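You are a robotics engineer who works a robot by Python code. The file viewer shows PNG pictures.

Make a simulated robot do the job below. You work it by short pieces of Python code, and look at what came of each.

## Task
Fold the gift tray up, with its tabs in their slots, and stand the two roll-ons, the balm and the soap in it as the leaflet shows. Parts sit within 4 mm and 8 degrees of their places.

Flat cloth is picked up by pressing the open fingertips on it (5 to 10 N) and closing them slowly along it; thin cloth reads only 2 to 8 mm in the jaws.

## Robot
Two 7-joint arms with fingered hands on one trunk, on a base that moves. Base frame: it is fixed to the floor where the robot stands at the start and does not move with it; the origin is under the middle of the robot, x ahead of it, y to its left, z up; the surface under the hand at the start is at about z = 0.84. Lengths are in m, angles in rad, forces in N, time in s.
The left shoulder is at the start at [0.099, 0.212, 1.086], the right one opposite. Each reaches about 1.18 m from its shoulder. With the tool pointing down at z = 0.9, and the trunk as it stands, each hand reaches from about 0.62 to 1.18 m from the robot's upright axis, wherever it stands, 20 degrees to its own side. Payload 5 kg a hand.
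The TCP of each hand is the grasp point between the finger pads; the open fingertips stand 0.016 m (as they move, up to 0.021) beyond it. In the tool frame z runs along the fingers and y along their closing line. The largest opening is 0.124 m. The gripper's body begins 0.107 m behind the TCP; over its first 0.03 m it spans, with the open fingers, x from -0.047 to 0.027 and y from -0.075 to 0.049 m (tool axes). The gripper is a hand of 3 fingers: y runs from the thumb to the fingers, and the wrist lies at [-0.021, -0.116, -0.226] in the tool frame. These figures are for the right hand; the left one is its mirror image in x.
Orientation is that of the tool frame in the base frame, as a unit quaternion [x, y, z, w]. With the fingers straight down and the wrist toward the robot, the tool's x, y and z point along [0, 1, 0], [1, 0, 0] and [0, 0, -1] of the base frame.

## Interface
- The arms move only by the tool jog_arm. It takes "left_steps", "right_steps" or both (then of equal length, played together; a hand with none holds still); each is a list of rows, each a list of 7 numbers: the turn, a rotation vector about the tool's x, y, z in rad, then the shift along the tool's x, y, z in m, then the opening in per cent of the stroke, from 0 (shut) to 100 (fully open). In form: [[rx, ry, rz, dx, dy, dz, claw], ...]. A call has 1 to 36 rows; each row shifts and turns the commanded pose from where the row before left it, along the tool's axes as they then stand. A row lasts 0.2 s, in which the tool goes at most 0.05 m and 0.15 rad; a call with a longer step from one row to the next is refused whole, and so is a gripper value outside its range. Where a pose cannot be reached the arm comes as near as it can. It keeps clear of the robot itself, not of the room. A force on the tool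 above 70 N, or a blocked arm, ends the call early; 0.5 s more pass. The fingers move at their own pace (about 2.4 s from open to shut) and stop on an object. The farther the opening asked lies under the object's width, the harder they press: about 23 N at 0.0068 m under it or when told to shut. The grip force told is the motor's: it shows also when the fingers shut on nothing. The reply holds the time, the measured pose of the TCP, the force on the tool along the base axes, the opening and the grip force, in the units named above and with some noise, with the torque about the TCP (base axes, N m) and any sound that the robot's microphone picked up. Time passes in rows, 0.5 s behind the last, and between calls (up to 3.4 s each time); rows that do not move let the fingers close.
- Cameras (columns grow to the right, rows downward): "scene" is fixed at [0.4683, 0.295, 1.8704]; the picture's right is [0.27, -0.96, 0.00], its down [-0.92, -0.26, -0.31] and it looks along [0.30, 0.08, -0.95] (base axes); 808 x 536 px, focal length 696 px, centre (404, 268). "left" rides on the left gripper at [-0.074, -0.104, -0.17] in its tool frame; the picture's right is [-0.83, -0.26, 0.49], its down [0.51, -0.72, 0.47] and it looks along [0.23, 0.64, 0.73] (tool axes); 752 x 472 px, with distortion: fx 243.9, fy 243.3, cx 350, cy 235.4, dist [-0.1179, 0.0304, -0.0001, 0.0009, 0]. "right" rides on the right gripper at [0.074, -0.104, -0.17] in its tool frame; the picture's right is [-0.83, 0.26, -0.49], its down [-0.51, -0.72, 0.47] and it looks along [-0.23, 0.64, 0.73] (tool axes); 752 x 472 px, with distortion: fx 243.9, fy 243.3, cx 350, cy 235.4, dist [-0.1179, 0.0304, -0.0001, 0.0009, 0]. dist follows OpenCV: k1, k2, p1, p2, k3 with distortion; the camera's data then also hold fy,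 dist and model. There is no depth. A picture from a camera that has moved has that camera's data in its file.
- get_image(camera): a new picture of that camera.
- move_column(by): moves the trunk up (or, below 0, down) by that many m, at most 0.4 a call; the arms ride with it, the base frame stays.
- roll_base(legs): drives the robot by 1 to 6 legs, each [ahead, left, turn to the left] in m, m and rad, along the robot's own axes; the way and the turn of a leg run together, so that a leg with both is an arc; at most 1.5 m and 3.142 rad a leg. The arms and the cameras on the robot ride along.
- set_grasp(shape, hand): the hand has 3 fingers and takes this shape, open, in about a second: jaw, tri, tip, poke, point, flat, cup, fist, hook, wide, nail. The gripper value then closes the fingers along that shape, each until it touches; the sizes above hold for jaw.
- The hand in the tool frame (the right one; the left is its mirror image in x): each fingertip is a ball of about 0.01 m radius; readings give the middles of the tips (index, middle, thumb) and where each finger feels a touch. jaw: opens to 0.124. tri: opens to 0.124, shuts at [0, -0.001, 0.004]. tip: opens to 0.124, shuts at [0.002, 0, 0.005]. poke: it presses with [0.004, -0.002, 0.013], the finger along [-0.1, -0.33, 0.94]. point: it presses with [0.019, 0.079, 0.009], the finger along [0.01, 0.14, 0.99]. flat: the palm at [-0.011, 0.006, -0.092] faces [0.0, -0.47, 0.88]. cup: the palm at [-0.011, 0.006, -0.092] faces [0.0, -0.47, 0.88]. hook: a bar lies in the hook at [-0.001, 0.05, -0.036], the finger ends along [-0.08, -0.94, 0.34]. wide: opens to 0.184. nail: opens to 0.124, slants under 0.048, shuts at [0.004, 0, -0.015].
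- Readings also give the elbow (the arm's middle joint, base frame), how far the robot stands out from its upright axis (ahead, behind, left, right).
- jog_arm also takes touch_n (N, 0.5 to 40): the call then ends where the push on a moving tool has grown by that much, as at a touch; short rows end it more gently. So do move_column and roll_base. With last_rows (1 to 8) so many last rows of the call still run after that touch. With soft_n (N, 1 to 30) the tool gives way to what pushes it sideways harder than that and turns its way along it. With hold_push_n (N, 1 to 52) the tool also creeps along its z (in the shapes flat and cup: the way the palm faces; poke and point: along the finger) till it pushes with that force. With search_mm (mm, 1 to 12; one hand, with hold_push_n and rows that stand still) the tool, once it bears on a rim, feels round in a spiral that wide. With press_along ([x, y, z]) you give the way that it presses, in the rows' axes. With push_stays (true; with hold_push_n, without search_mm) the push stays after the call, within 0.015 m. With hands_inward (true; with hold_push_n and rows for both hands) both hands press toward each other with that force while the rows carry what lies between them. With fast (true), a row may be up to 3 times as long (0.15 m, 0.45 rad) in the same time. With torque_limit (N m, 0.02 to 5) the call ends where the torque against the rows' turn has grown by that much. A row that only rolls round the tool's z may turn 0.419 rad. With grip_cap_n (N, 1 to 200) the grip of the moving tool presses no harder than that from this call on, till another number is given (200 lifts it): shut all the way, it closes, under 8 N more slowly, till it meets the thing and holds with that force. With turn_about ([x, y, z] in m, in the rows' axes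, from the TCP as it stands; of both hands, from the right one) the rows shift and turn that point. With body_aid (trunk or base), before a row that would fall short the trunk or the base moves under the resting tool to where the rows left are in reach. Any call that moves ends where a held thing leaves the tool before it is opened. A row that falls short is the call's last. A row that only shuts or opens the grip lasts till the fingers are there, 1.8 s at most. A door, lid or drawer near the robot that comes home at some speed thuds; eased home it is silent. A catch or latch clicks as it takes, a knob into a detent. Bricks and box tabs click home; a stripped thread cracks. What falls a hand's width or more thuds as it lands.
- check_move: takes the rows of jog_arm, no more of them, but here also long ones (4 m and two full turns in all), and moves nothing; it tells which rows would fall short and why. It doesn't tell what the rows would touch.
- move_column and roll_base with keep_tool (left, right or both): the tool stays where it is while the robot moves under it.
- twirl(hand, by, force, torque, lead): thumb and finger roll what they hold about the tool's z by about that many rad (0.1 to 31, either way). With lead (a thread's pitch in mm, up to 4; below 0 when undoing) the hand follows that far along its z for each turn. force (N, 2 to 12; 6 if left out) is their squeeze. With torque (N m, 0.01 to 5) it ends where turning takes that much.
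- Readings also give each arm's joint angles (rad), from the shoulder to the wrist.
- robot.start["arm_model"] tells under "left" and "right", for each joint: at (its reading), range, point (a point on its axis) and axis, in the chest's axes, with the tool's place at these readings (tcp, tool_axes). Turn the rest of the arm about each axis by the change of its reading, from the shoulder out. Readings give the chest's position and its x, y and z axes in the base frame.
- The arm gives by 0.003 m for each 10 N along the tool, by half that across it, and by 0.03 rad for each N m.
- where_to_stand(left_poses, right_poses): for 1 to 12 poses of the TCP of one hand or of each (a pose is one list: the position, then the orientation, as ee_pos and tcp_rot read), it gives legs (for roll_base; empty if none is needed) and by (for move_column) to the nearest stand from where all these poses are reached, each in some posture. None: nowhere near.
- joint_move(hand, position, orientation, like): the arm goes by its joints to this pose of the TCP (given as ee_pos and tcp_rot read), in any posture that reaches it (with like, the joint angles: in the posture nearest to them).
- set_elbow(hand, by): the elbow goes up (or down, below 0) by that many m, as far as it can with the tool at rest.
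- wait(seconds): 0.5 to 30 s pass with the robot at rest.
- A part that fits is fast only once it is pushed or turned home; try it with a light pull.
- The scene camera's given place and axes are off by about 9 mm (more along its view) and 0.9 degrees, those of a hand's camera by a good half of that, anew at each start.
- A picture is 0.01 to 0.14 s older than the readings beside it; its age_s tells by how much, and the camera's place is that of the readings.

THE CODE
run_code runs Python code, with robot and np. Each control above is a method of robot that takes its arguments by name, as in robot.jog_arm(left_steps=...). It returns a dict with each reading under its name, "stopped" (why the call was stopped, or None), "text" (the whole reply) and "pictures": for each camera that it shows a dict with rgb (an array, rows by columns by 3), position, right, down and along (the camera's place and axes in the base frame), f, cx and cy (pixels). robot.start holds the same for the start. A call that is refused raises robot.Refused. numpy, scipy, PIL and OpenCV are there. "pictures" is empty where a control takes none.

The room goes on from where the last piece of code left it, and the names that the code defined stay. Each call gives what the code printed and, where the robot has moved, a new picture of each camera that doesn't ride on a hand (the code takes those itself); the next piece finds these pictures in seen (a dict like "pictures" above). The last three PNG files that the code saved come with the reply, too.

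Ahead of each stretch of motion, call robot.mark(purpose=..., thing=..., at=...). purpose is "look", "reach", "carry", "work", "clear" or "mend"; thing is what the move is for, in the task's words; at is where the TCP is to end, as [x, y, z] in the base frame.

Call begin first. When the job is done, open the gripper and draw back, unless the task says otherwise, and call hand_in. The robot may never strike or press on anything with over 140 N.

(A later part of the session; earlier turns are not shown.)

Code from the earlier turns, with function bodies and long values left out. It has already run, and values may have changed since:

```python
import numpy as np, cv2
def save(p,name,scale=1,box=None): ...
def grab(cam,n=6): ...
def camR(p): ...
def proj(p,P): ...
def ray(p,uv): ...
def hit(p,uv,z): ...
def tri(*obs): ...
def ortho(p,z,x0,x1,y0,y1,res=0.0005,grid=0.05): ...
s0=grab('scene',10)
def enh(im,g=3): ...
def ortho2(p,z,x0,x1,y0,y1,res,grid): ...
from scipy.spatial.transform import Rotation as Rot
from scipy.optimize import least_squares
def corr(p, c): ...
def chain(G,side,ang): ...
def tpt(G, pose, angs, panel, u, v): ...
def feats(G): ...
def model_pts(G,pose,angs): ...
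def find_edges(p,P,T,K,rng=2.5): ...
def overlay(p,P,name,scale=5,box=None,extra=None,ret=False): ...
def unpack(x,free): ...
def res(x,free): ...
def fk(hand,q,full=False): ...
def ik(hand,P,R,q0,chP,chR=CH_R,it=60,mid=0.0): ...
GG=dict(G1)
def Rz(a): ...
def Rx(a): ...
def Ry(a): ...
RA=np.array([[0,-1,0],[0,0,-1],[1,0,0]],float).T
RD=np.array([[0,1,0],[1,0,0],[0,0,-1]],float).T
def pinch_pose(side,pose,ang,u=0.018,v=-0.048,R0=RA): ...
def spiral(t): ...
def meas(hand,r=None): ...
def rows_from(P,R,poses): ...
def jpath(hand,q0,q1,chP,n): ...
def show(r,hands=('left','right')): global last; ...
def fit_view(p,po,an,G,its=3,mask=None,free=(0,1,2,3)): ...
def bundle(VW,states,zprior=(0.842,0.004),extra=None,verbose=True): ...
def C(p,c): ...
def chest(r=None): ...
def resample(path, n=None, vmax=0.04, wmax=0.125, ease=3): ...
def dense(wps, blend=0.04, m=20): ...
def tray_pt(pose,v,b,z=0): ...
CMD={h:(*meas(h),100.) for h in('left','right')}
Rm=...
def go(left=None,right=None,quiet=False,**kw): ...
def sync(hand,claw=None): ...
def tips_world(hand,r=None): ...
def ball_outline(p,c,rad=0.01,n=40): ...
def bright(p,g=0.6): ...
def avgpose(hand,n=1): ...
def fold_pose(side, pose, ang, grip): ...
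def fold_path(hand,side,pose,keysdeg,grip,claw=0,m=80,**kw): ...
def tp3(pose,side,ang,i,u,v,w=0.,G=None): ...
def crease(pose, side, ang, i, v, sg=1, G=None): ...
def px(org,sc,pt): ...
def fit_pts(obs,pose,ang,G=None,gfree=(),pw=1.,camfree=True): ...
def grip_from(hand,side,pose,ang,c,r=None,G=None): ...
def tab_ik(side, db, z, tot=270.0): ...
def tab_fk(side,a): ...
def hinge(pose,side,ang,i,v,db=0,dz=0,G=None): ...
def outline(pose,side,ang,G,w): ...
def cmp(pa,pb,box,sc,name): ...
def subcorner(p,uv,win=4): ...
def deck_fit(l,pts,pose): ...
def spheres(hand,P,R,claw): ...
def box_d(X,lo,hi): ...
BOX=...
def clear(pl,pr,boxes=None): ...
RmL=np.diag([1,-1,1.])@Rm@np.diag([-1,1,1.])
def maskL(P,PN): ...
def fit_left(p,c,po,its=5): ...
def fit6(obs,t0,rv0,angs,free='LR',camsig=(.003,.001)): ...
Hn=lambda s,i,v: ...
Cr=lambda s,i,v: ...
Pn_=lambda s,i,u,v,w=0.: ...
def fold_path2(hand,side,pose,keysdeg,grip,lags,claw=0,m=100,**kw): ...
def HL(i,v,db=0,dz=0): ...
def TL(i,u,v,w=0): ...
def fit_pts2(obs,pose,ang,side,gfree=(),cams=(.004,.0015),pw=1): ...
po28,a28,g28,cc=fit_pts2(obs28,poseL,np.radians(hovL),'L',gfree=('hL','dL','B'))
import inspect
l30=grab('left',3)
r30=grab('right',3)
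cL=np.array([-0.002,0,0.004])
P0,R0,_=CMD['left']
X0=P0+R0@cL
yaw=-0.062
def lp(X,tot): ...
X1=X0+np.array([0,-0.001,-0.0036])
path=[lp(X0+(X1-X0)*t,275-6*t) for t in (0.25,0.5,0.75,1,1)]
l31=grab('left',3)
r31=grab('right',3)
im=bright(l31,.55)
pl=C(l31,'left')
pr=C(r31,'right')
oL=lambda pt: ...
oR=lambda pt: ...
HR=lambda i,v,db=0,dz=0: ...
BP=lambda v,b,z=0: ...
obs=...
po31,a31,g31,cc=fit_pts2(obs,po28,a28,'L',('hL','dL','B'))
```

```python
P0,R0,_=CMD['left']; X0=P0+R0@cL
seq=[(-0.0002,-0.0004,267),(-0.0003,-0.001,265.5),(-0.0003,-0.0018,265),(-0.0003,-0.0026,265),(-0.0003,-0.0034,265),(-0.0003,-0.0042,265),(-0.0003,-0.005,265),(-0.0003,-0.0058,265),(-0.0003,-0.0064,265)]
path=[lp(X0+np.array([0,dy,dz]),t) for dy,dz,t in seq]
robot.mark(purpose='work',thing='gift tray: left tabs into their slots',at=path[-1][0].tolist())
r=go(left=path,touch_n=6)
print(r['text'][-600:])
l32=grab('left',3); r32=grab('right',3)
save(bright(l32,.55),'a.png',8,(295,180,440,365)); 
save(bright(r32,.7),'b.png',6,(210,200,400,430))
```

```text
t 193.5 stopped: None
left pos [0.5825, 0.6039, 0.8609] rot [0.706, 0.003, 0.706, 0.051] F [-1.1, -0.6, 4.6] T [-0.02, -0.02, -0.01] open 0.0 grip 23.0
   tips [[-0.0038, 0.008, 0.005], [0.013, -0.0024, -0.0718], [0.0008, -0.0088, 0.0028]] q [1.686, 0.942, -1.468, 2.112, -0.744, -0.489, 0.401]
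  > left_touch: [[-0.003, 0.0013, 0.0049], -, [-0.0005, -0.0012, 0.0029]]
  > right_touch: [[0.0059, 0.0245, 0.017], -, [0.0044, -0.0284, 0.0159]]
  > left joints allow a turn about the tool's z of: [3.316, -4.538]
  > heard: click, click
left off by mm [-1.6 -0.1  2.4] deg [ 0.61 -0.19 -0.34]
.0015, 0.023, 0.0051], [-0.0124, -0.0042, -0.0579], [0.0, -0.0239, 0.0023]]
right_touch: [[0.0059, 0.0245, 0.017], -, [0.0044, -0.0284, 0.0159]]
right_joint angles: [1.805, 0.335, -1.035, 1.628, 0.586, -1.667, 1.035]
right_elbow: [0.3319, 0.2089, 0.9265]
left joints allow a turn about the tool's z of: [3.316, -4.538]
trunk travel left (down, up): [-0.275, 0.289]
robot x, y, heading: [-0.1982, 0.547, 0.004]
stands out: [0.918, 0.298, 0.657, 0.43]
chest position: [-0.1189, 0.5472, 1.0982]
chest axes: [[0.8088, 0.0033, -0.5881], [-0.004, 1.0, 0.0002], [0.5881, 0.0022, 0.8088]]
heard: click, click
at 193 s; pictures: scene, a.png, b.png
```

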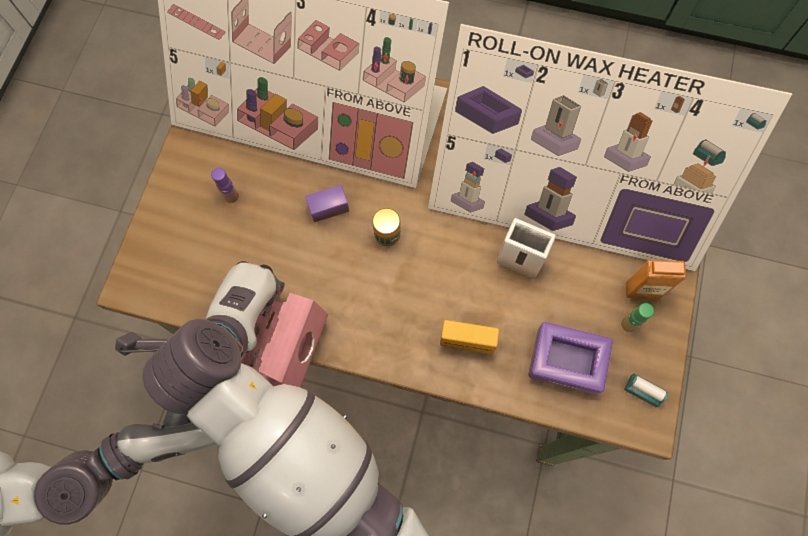

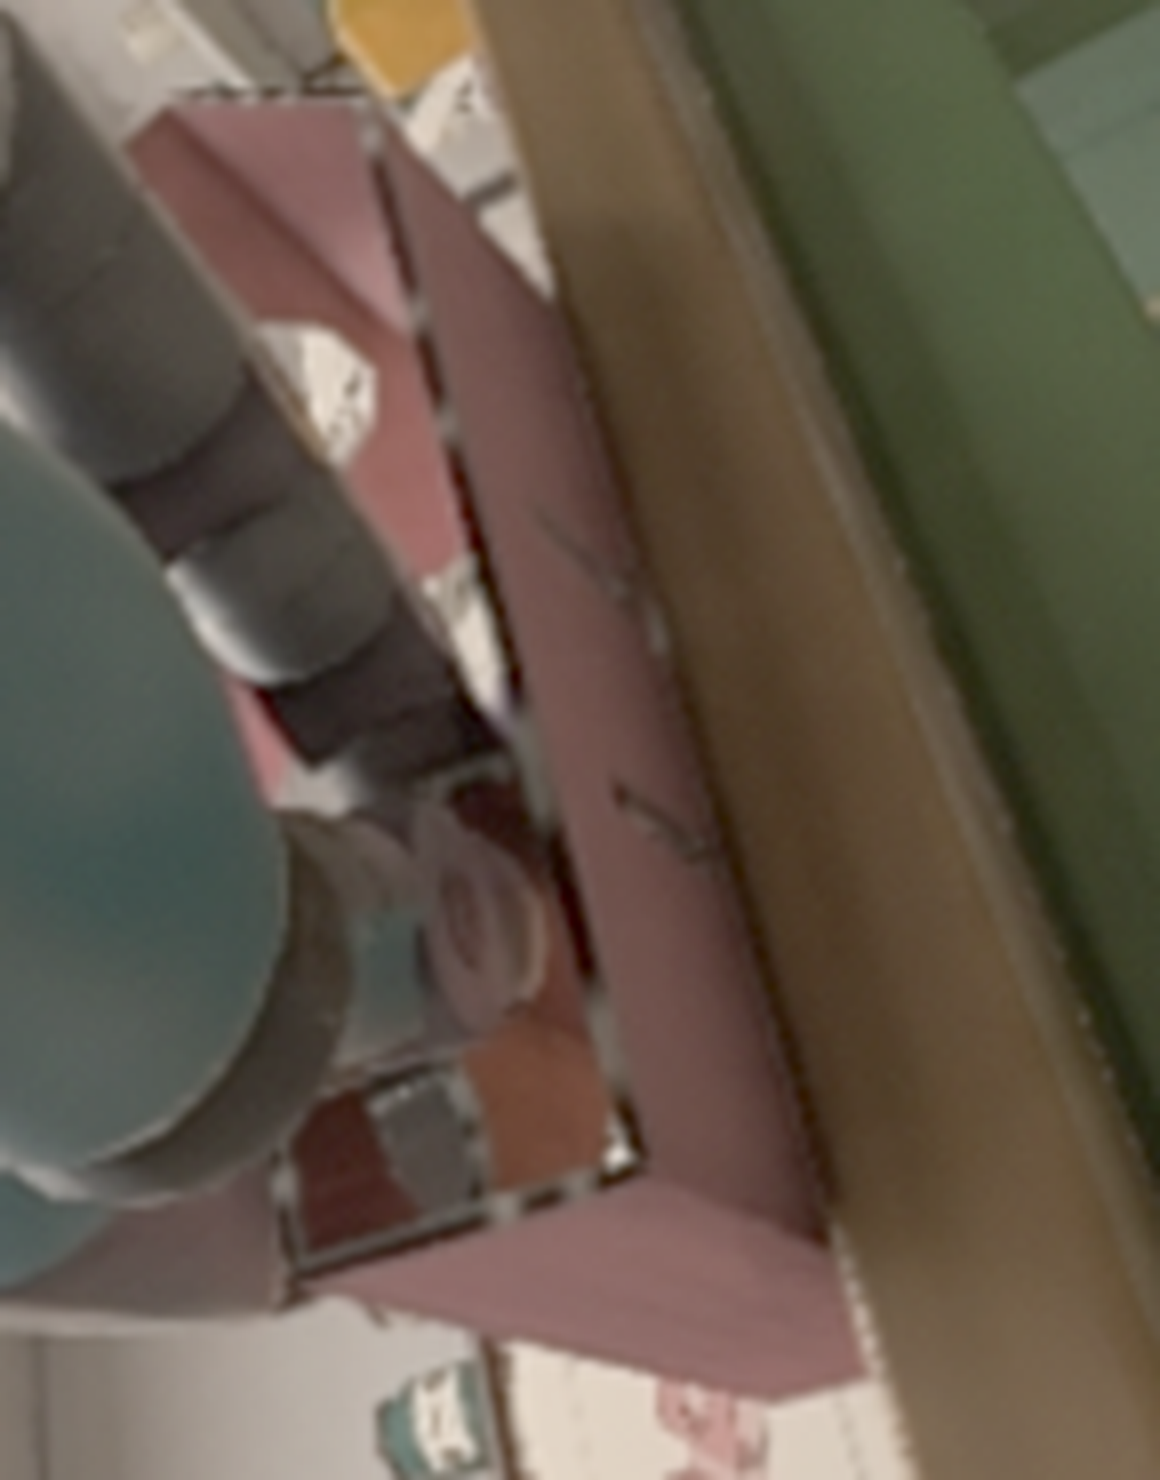

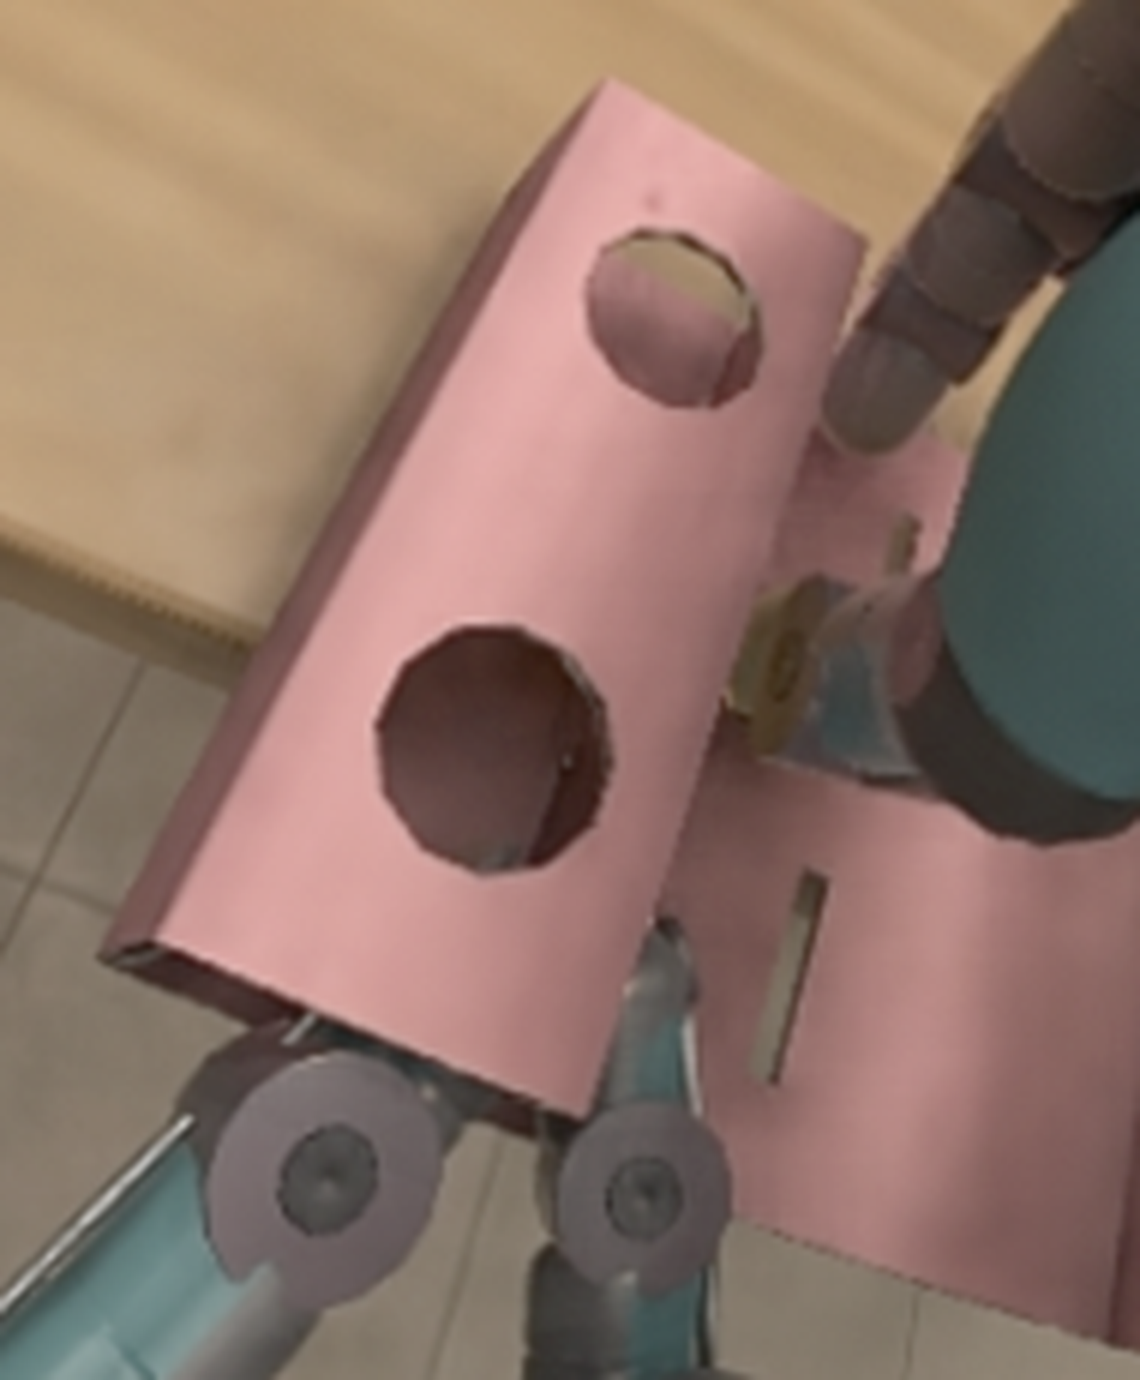

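```python
pl=C(l32,'left'); pr=C(r32,'right')
obs=[(pl,oL((637,1166)),HL(0,-.06)),(pl,oL((301,1266)),HL(1,-.06)),(pl,oL((777,1402)),HL(1,.06,.001,0)),
     (pl,oL((515,762)),TL(2,'fL',-.057)),(pl,oL((370,100)),HR(0,-.06)),
     (pr,oR((157,938)),TL(1,0,-.06,-.001)),(pr,oR((586,1119)),TL(1,'dL',-.06,-.001)),(pr,oR((608,76)),TL(1,0,.06,-.001)),(pr,oR((868,240)),TL(1,'dL',.06,-.001)),
     (pr,oR((494,749)),TL(1,'cL',-.030,-.001)),(pr,oR((676,318)),TL(1,'cL',.030,-.001)),
     (pr,oR((817,873)),BP(-.016,-.0094,.001)),(pr,oR((764,1083)),BP(-.044,-.0094,.001)),(pr,oR((910,516)),BP(.044,-.0094,.001)),(pr,oR((105,962)),HL(0,-.06))]
po32,a32,g32,cc=fit_pts2(obs,po31,np.radians([90,90,90]),'L',('hL','dL','B'))
print(grip_from('left','L',po32,a32,cL,G=g32))
print(tips_world('right'))
save(bright(r32,.8),'b.png',2)
```

```text
pose [ 0.6342  0.5717  0.8426 -0.0542] ang [92.5 86.  95. ] +- [0.6 1.  1.2] sum 273.6 {'hL': 35.4, 'dL': 44.4, 'B': 71.7}
[[-0.1, -0.4], [0.1, 0.7], [-0.0, 0.1], [0.7, -0.1], [-0.9, -0.1], [0.6, 0.8], [-0.3, -0.3], [0.2, 0.7], [0.7, -0.9], [0.1, -0.6], [-0.3, -0.2], [-0.1, 0.1], [-0.5, -0.3], [0.1, 0.0], [-0.3, 0.6]]
[[ 0.001   0.0021  0.005   0.0006  0.0001 -0.002 ]
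 [-0.0032  0.0001  0.0012  0.0016 -0.0003  0.0002]]
tab db,z mm [-0.1 -0.4] crease3 [25.8 36.5]
u,v,w [ 0.0203 -0.0494  0.0021] tool vs flap deg [-0.8  0.1 -8. ]
{'u': np.float64(0.020278919399577697), 'v': np.float64(-0.049406009989085016), 'c': array([-0.00228928,  0.0020695 ,  0.00402826]), 'a': np.float64(0.1388579076128682)}
[[0.68459776 0.57729436 0.85512738]
 [0.65588112 0.56542243 0.91786861]
 [0.63768123 0.57905137 0.85746243]]
at 193 s; pictures: b.png
```

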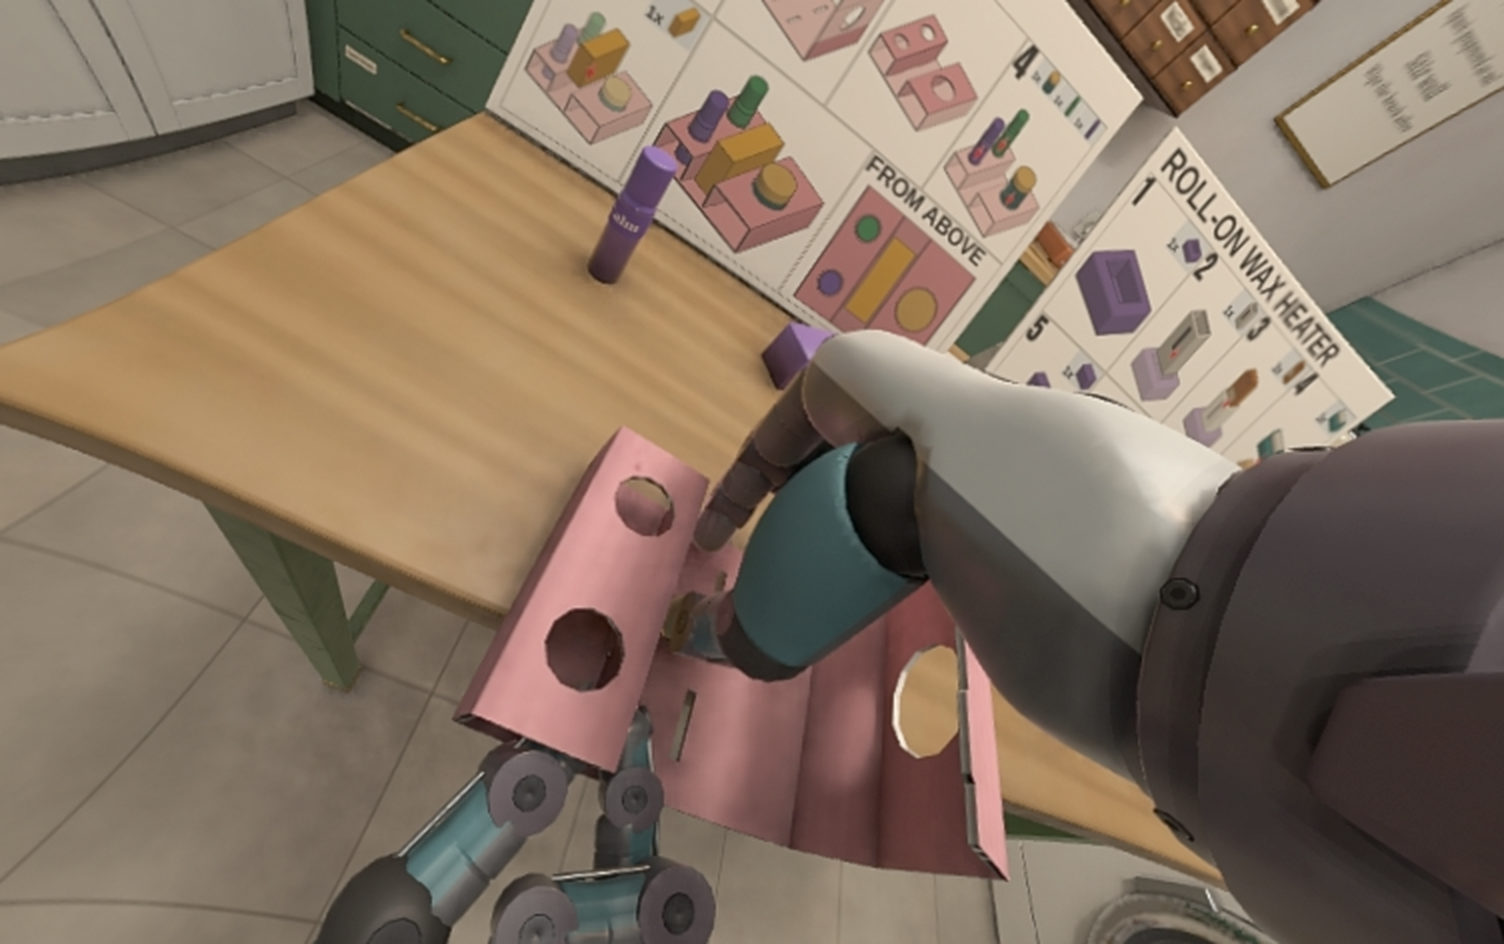

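```python
print(BOX); print(RD,RA,Rm,RmL)
im=ortho(C(s0,'scene'),0.843,0.58,0.95,-0.08,0.86,res=0.0006); save(im,'a.png')
```

```text
{'table': ([0.618, -0.05, 0.76], [1.1, 0.83, 0.842]), 'tubeR': ([0.587, 0.48, 0.842], [0.708, 0.546, 0.879]), 'blank': ([0.585, 0.48, 0.842], [0.708, 0.745, 0.844])}
[[ 0.  1.  0.]
 [ 1.  0.  0.]
 [ 0.  0. -1.]] [[ 0.  0.  1.]
 [-1.  0.  0.]
 [ 0. -1.  0.]] [[ 7.07106781e-01  5.00000000e-01  5.00000000e-01]
 [ 1.11022302e-16 -7.07106781e-01  7.07106781e-01]
 [ 7.07106781e-01 -5.00000000e-01 -5.00000000e-01]] [[-7.07106781e-01  5.00000000e-01  5.00000000e-01]
 [ 1.11022302e-16  7.07106781e-01 -7.07106781e-01]
 [-7.07106781e-01 -5.00000000e-01 -5.00000000e-01]]
at 193 s; pictures: a.png
```

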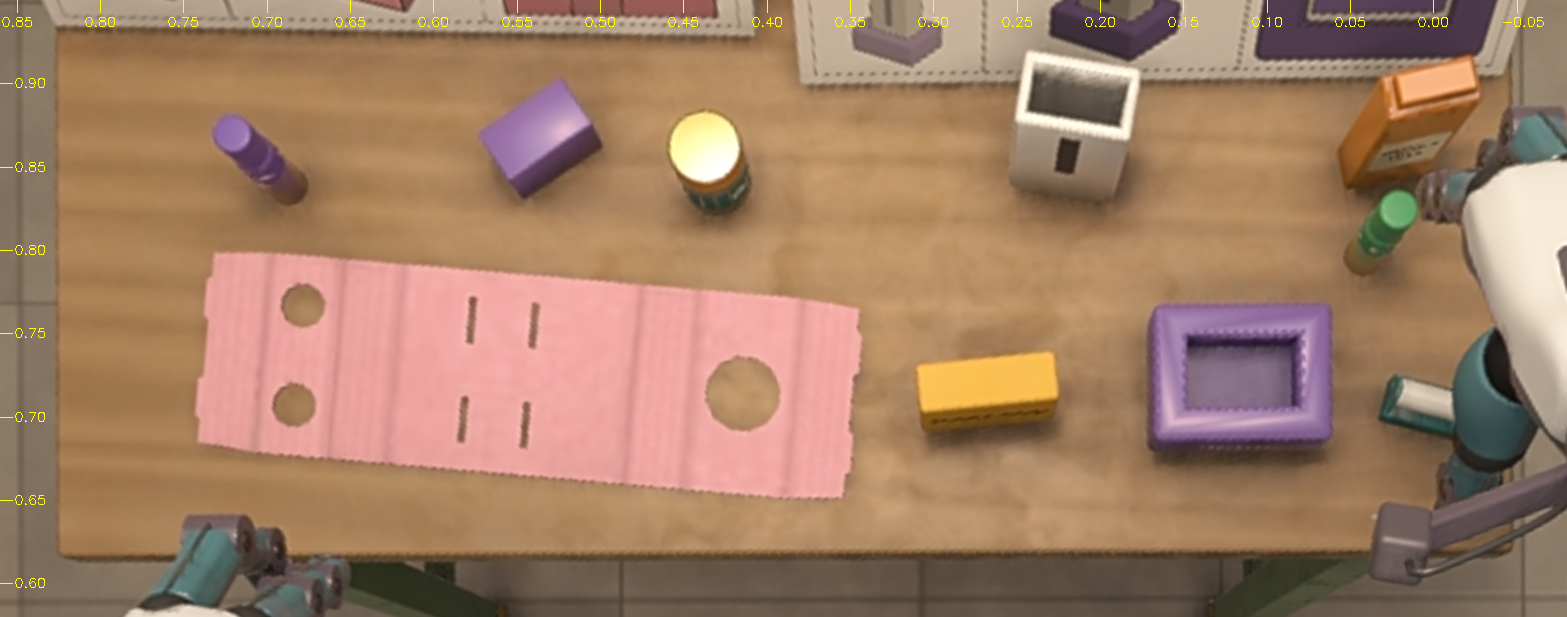

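```python
P0,R0,_=CMD['left']; X0=P0+R0@cL
sq=[lp(X0+np.array([0,dy,dz]),t) for dy,dz,t in [(0.0004,0.0003,264),(0.0009,0.0007,262.5),(0.0011,0.0011,262)]]
Xs=X0+np.array([0,0.0011,0.0011]); ex=Rz(-0.056)@np.array([1,0,0])
Pr0,Rr0,_=CMD['right']
RWr=Rz(-0.056)@Rx(np.radians(-162))@RA
def mixR(A,B,t): return A@Rot.from_rotvec(t*Rot.from_matrix(A.T@B).as_rotvec()).as_matrix()
wr=[(Pr0,Rr0,21),(Pr0+[0.002,0,0.03],Rr0,21),(Pr0+[0.002,0.002,0.125],Rr0,21),((0.645,0.50,1.01),mixR(Rr0,RWr,0.15),21),((0.61,0.42,0.99),mixR(Rr0,RWr,0.55),21)]
pr_=resample(dense(wr,0.035),vmax=0.032,wmax=0.11,ease=4); print(len(pr_))
n=len(pr_)
pl_=[sq[-1]]*3+resample([lp(Xs+ex*0.060*t,262) for t in np.linspace(0,1,20)],n=n-3,ease=3)
PL=sq+pl_; PR=[CMD['right']]*3+pr_
BOX={'table':([0.618,-0.05,0.76],[1.1,0.83,0.841])}
clear(PL,PR)
print(robot.check_move(left_steps=rows_from(*CMD['left'][:2],PL),right_steps=rows_from(*CMD['right'][:2],PR))['text'][:800])
print(np.array([p[0] for p in PR]).round(3)); print(np.array([p[0] for p in PL]).round(3))
```

```text
15
hands [13, 13, 13, 17, 28, 43, 65, 91, 108, 114, 119, 121, 122, 125, 125, 127, 129, 130]
L [21, 21, 21, 21, 21, 21, 19, 16, 11, 8, 5, 4, 4, 2, 0, 0, 0, 0]
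R [0, 0, 0, 8, 24, 48, 79, 111, 131, 139, 141, 139, 134, 129, 124, 121, 119, 118]
every row is in reach
left fingertips at the last pose, as now bent (base frame): [[0.648, 0.593, 0.857], [0.573, 0.61, 0.873], [0.647, 0.61, 0.86]]
right fingertips at the last pose, as now bent (base frame): [[0.63, 0.417, 0.999], [0.564, 0.408, 1.017], [0.598, 0.425, 0.965]]
[[0.661 0.579 0.858]
 [0.661 0.579 0.858]
 [0.661 0.579 0.858]
 [0.662 0.579 0.866]
 [0.663 0.579 0.882]
 [0.663 0.58  0.906]
 [0.663 0.58  0.937]
 [0.662 0.577 0.969]
 [0.657 0.556 0.991]
 [0.651 0.526 1.001]
 [0.644 0.501 1.005]
 [0.637 0.483 1.005]
 [0.631 0.468 1.002]
 [0.625 0.454 0.999]
 [0.619 0.441 0.995]
 [0.615 0.43  0.993]
 [0.612 0.423 0.991]
 [0.61  0.42  0.99 ]]
[[0.584 0.604 0.859]
 [0.584 0.605 0.859]
 [0.584 0.605 0.86 ]
 [0.584 0.605 0.86 ]
 [0.584 0.605 0.86 ]
 [0.584 0.605 0.86 ]
 [0.586 0.605 0.86 ]
 [0.59  0.605 0.86 ]
 [0.596 0.605 0.86 ]
 [0.602 0.604 0.86 ]
 [0.608 0.604 0.86 ]
 [0.614 0.604 0.86 ]
 [0.62  0.603 0.86 ]
 [0.626 0.603 0.86 ]
 [0.632 0.603 0.86 ]
 [0.638 0.602 0.86 ]
 [0.642 0.602 0.86 ]
 [0.644 0.602 0.86 ]]
at 193 s; pictures: scene
```

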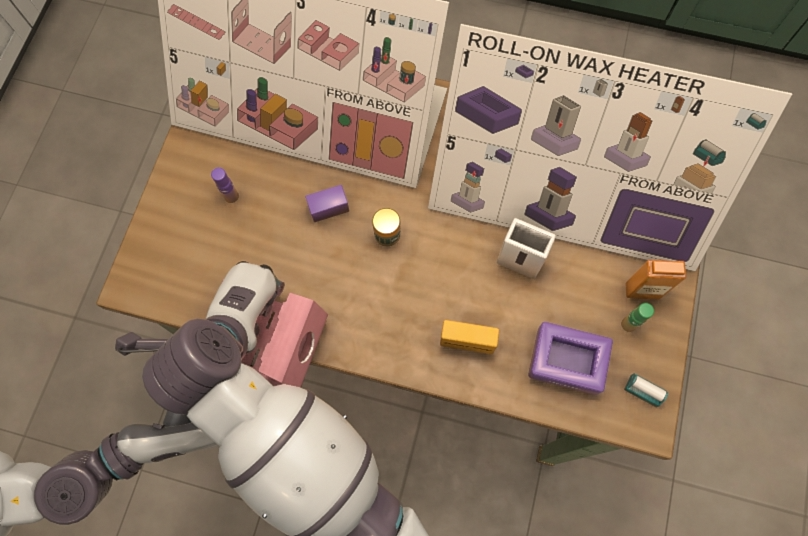

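```python
pl_=[sq[-1]]*3+resample([lp(Xs+ex*0.053*t,262) for t in np.linspace(0,1,20)],n=n-3,ease=3)
PL=sq+pl_
robot.mark(purpose='carry',thing='gift tray (back onto the table)',at=PL[-1][0].tolist())
r=go(left=PL,right=PR)
l33=grab('left',3); r33=grab('right',3); s33=grab('scene',3)
save(bright(l33,.55),'a.png',8,(295,180,440,365)); save(bright(r33,.8),'b.png',2); save(s33,'c.png',5,(190,220,380,400))
```

```text
t 198.2 stopped: None
left pos [0.637, 0.6009, 0.8609] rot [0.707, 0.026, 0.703, 0.072] F [-1.2, -0.6, 4.7] T [-0.05, 0.01, -0.02] open 0.0 grip 23.2
   tips [[-0.0028, 0.008, 0.0054], [0.013, -0.0024, -0.0718], [0.0008, -0.0088, 0.0028]] q [1.655, 0.88, -1.388, 1.979, -0.833, -0.412, 0.532]
right pos [0.6128, 0.4194, 0.9846] rot [0.704, 0.573, 0.332, 0.258] F [-0.4, 0.0, 0.0] T [0.03, -0.05, 0.01] open 0.0265 grip 0.0
   tips [[0.0015, 0.023, 0.0051], [-0.0124, -0.0042, -0.0579], [0.0002, -0.0239, 0.0036]] q [1.618, 0.766, -1.007, 2.22, -0.141, -1.443, 1.386]
  > left_touch: [[-0.0015, 0.001, 0.0049], -, [0.0001, -0.0012, 0.003]]
  > left joints allow a turn about the tool's z of: [2.269, -4.538]
  > right joints allow a turn about the tool's z of: [1.745, -5.236]
left off by mm [ 0.  -1.4  1.3] deg [ 0.05  0.06 -0.19]
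right off by mm [ 2.8 -0.6 -5.4] deg [-0.26 -0.1   0.07]
at 198 s; pictures: scene, a.png, b.png, c.png
```

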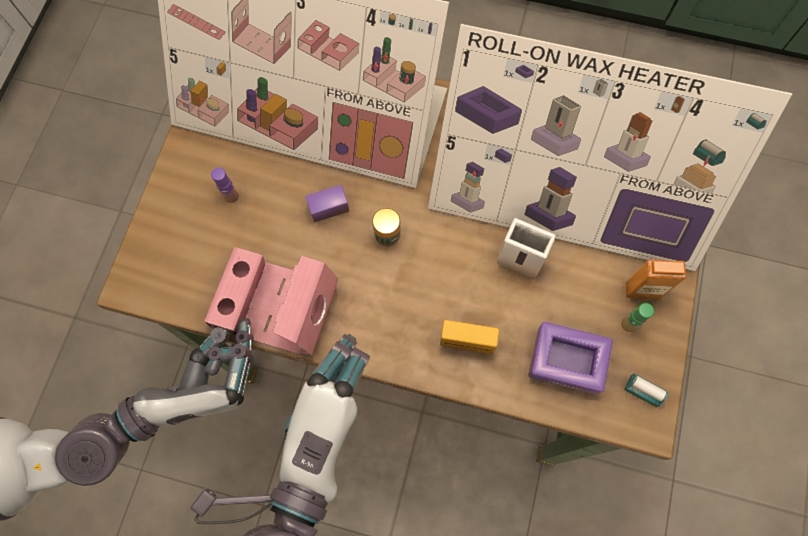

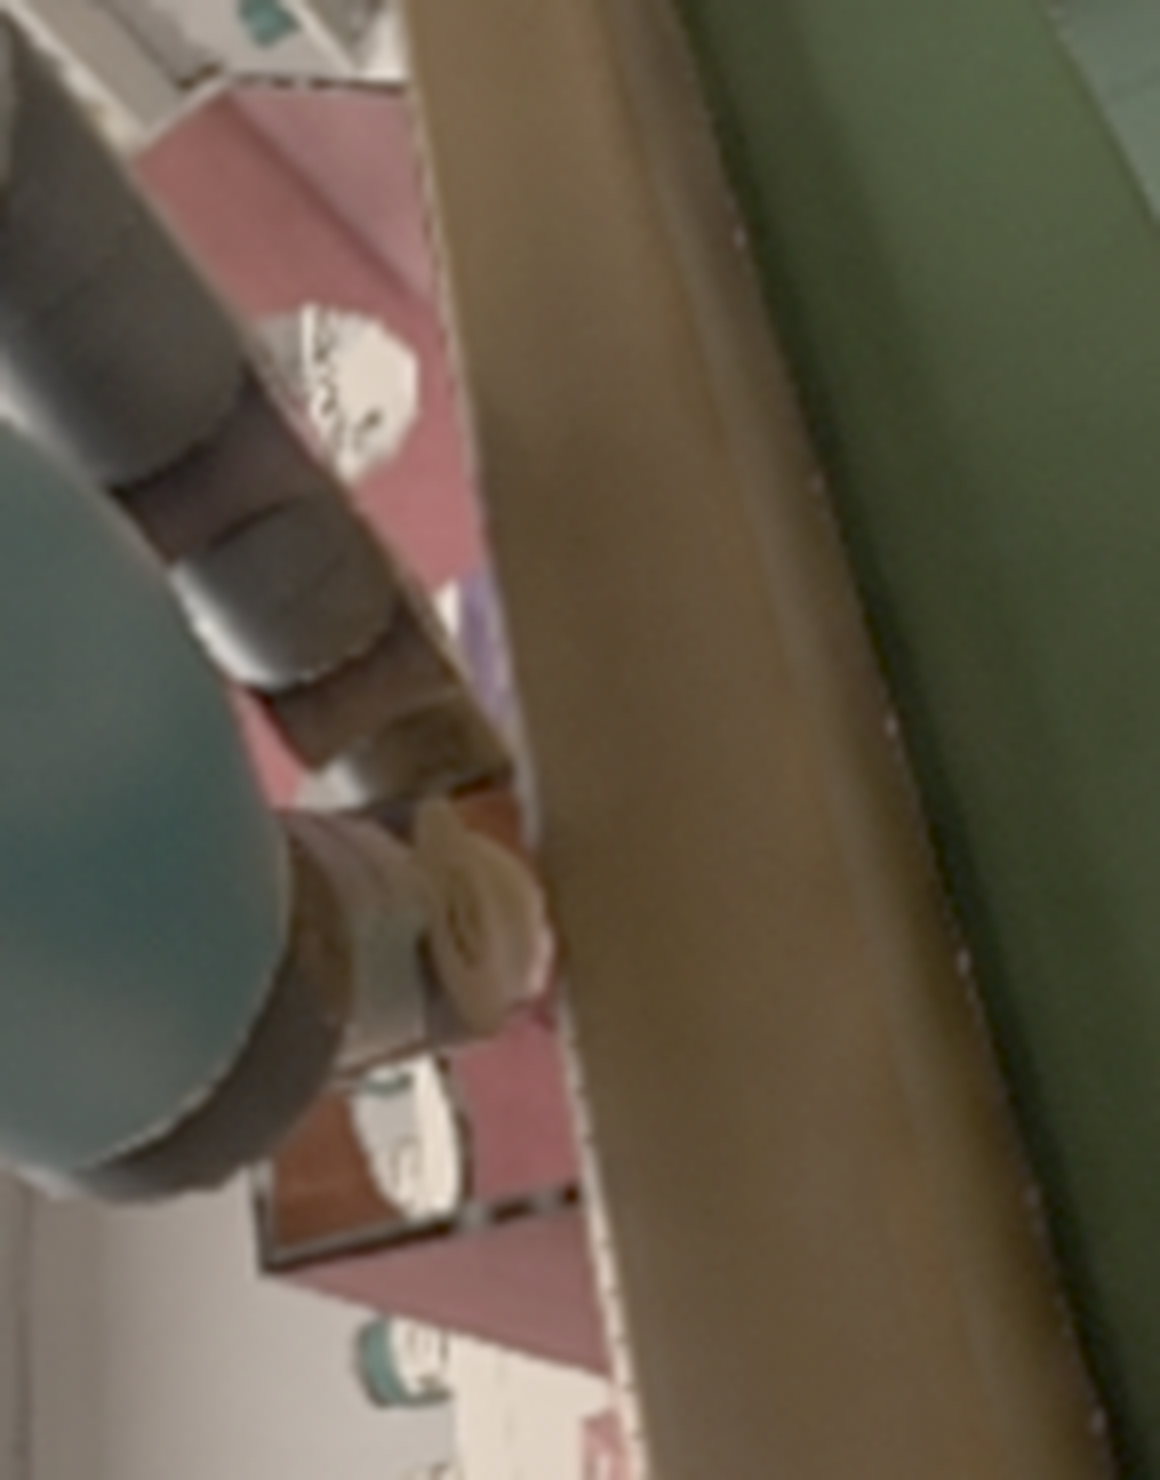

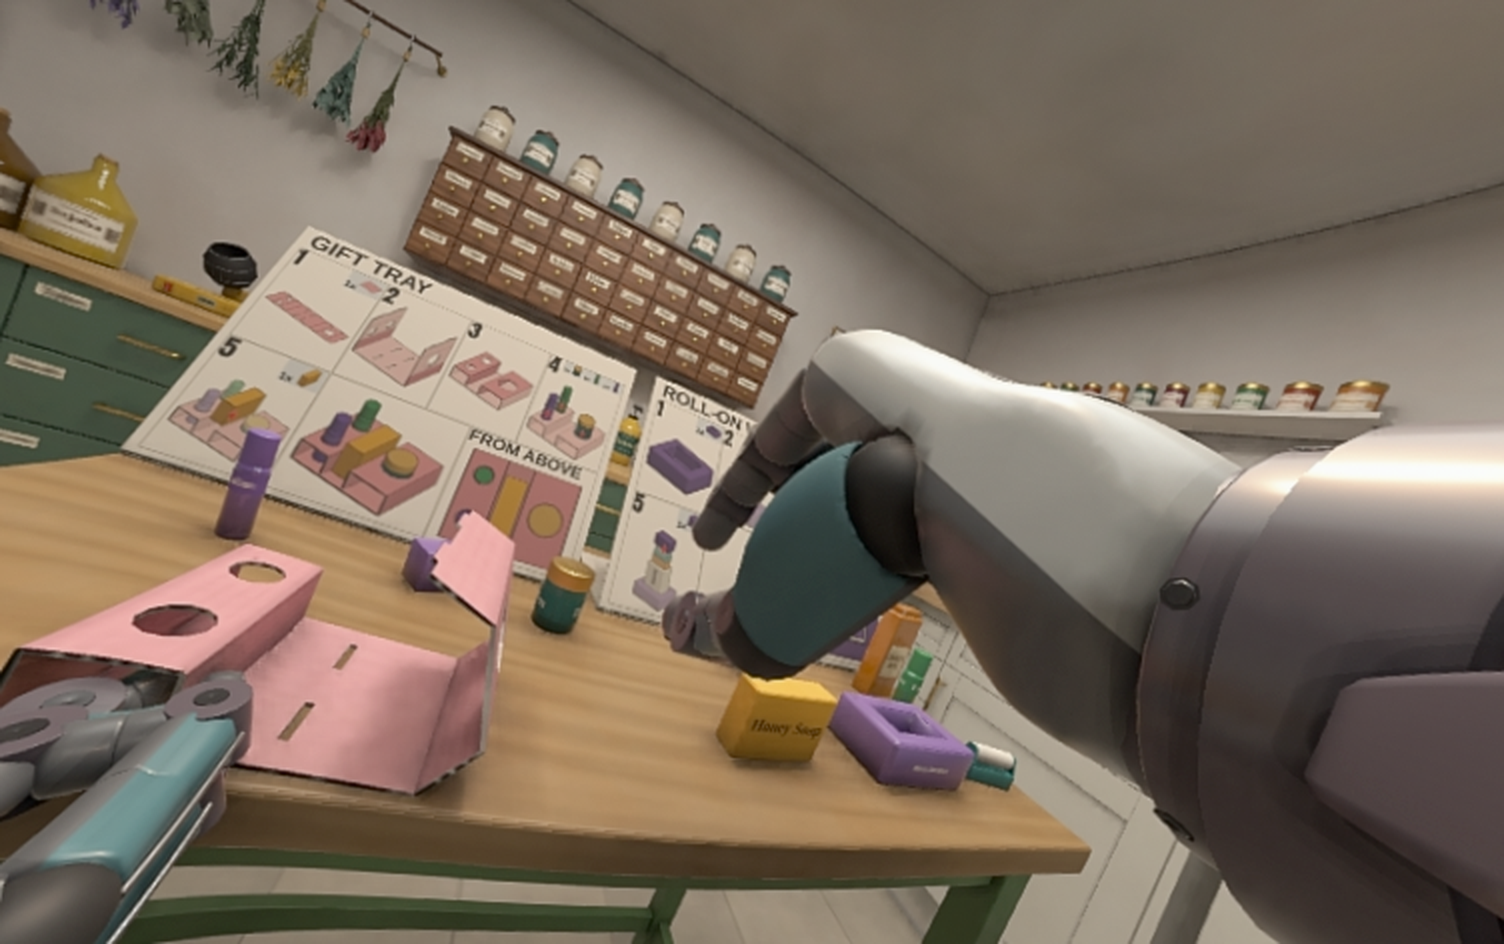

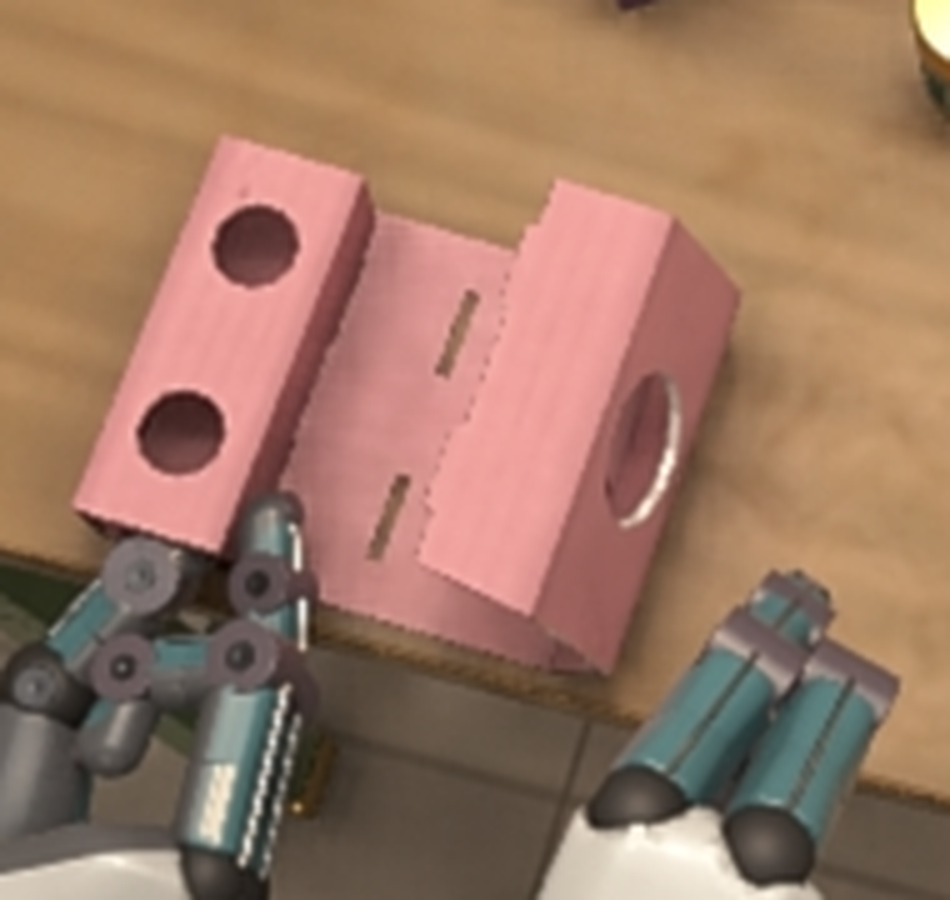

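```python
save(bright(r33,.8),'a.png',5,(0,240,290,410))
```

```text
at 198 s; pictures: a.png
```

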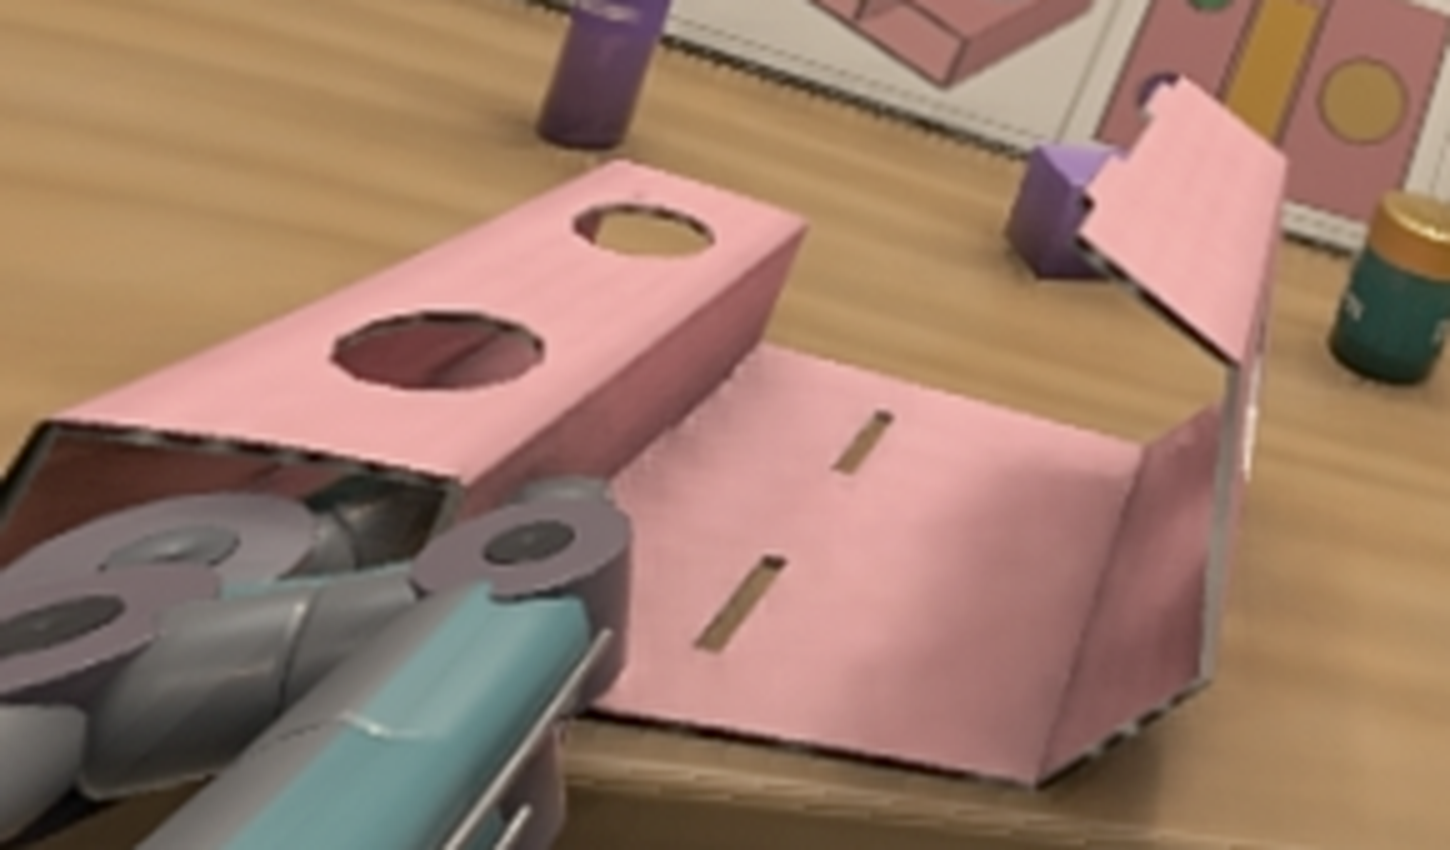

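```python
def fit_all(obs,pose,aL,aR,gfree=(),cams=(.003,.0015),sa=(0.5,0.5),G0=None,sp=(.01,.01,.0004,.1)):
    # obs: (camera, uv, (side,i,u,v,w)); i=-1: base with u=b
    G=dict(G0 or GG); cl=[]
    for p,_,_ in obs:
        if not any(p is c for c in cl): cl.append(p)
    ng=len(gfree)
    def un(x):
        g=dict(G); g.update({k:G[k]+v for k,v in zip(gfree,x[10:])}); return np.array(pose)+x[:4],{'L':np.array(aL)+x[4:7],'R':np.array(aR)+x[7:10]},g,x[10+ng:].reshape(-1,6)
    def pt(po,A,g,s):
        side,i,u,v,w=s
        if isinstance(u,str): u=-g[u[1:]] if u[0]=='-' else g[u]
        return tp3(po,side,A[side],i,u,v,w,g)
    def f(x):
        po,A,g,d=un(x); cc=[corr(c,e) for c,e in zip(cl,d)]
        r=[(proj(cc[[c is p for c in cl].index(True)],pt(po,A,g,s))-uv)/0.5 for p,uv,s in obs]
        return np.concatenate(r+[x[:4]/np.array(sp),x[4:7]/sa[0],x[7:10]/sa[1],x[10:10+ng]/0.0007,(d/np.array([cams[0]]*3+[cams[1]]*3)).ravel()])
    sol=least_squares(f,np.zeros(10+ng+6*len(cl)),x_scale=1e-3,loss='soft_l1',f_scale=2)
    po,A,g,d=un(sol.x); sd=np.sqrt(np.diag(np.linalg.inv(sol.jac.T@sol.jac)))
    print('pose',po.round(4),'+-',sd[:4].round(4))
    for k,sl in(('L',slice(4,7)),('R',slice(7,10))):
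        s=1 if k=='L' else -1; p,dd=chain(g,k,A[k])[2]; t=p+dd*(g['f'+k]+g['tab'])
        print(k,np.degrees(A[k]).round(1),'+-',np.degrees(sd[sl]).round(1),'sum',np.degrees(A[k].sum()).round(1),'tab db,z',np.round([(g['s'+k]-t[0])*s*1000,t[1]*1000],1),'crease3',(p*1000).round(1))
    print({k:float(round(g[k]*1000,1)) for k in gfree}); print((sol.fun[:2*len(obs)]*.5).reshape(-1,2).round(1).tolist()); print(d.round(4))
    return po,A,g,[corr(c,e) for c,e in zip(cl,d)]
ps=C(s33,'scene'); pr=C(r33,'right')
oS=lambda pt:px((190,220),5,pt); oR=lambda pt:px((0,240),5,pt)
o=-.001
obs=[(ps,oS(a),b) for a,b in [((223,135),('L',1,0,.06,o)),((362,175),('L',1,'dL',.06,o)),((75,510),('L',1,0,-.06,o)),((220,553),('L',1,'dL',-.06,o)),
  ((256,246),('L',1,'cL',.03,o)),((181,432),('L',1,'cL',-.03,o)),((473,291),('R',-1,'sR',.044,.001)),((441,376),('R',-1,'sR',.016,.001)),((404,476),('R',-1,'sR',-.016,.001)),((373,560),('R',-1,'sR',-.044,.001)),
  ((673,217),('R',2,0,.06,o)),((531,616),('R',2,0,-.06,o)),((740,290),('R',1,0,.06,o)),((610,675),('R',1,0,-.06,o)),((556,180),('R',2,'fR',.057,o)),((417,562),('R',2,'fR',-.057,o))]]
obs+=[(pr,oR(a),b) for a,b in [((620,157),('L',1,0,.06,o)),((808,220),('L',1,'dL',.06,o)),((50,421),('L',1,0,-.06,o)),((458,481),('L',1,'dL',-.06,o)),
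  ((644,230),('L',1,'cL',.03,o)),((438,351),('L',1,'cL',-.03,o)),((885,410),('R',-1,'sR',.044,.001)),((843,472),('R',-1,'sR',.016,.001)),((775,556),('R',-1,'sR',-.016,.001)),((708,651),('R',-1,'sR',-.044,.001)),
  ((1286,157),('R',2,0,.06,o)),((1238,362),('R',2,0,-.06,o)),((1208,682),('R',1,0,-.06,0)),((1037,784),('R',0,0,-.06,0)),((1142,446),('R',0,0,.06,.001)),((1182,76),('R',2,'fR',.057,o)),((1081,234),('R',2,'fR',-.057,o))]]
po33,A33,g33,cc=fit_all(obs,[0.687,0.569,0.8424,-0.056],np.radians([90,90,90]),np.radians([53.6,52.2,56]),('hL','dL','B','hR','dR','fR','cL','sR'))
print(grip_from('left','L',po33,A33['L'],cL,G=g33))
```

```text
pose [ 0.6849  0.5727  0.8424 -0.025 ] +- [0.0015 0.0016 0.0004 0.0028]
L [93.5 87.9 90. ] +- [ 1.7  1.9 28.6] sum 271.4 tab db,z [ 1.9 -2.4] crease3 [25.2 34.5]
R [51.5 51.5 54.6] +- [0.9 1.1 1. ] sum 157.7 tab db,z [-35.5 101.5] crease3 [-79.1  87.6]
{'hL': 35.6, 'dL': 43.5, 'B': 71.0, 'hR': 35.3, 'dR': 61.5, 'fR': 33.7, 'cL': 21.1, 'sR': -9.7}
[[0.3, 0.2], [-0.2, 0.2], [0.0, -0.1], [-0.7, -0.1], [-0.2, 0.1], [0.1, 0.4], [-0.0, 0.1], [0.1, -0.1], [0.3, -0.4], [-0.0, 0.2], [-0.2, -0.6], [-0.2, -0.1], [0.4, 0.4], [0.0, -0.2], [0.3, -0.3], [-0.0, 0.1], [-0.1, 0.3], [-0.4, -0.3], [-0.1, -0.3], [0.5, 0.2], [-0.3, 0.1], [0.4, 0.2], [0.4, 0.3], [-0.3, -0.1], [0.4, 0.0], [-0.7, -0.2], [0.1, 0.2], [0.3, 0.2], [-0.2, -0.2], [-0.1, 0.3], [0.3, -0.4], [0.1, 0.0], [-0.3, -0.1]]
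[[ 0.0015  0.0001  0.0003 -0.0001  0.     -0.0003]
 [ 0.0008 -0.0001 -0.0001 -0.0001  0.0006  0.0003]]
u,v,w [ 0.018  -0.0446  0.0008] tool vs flap deg [-2.3 -0.2 -9.3]
{'u': np.float64(0.018011350615304053), 'v': np.float64(-0.044641204511117714), 'c': array([-0.00213501,  0.00082105,  0.00403357]), 'a': np.float64(0.16296273833793262)}
at 198 s; pictures: none, as the robot has not moved
```

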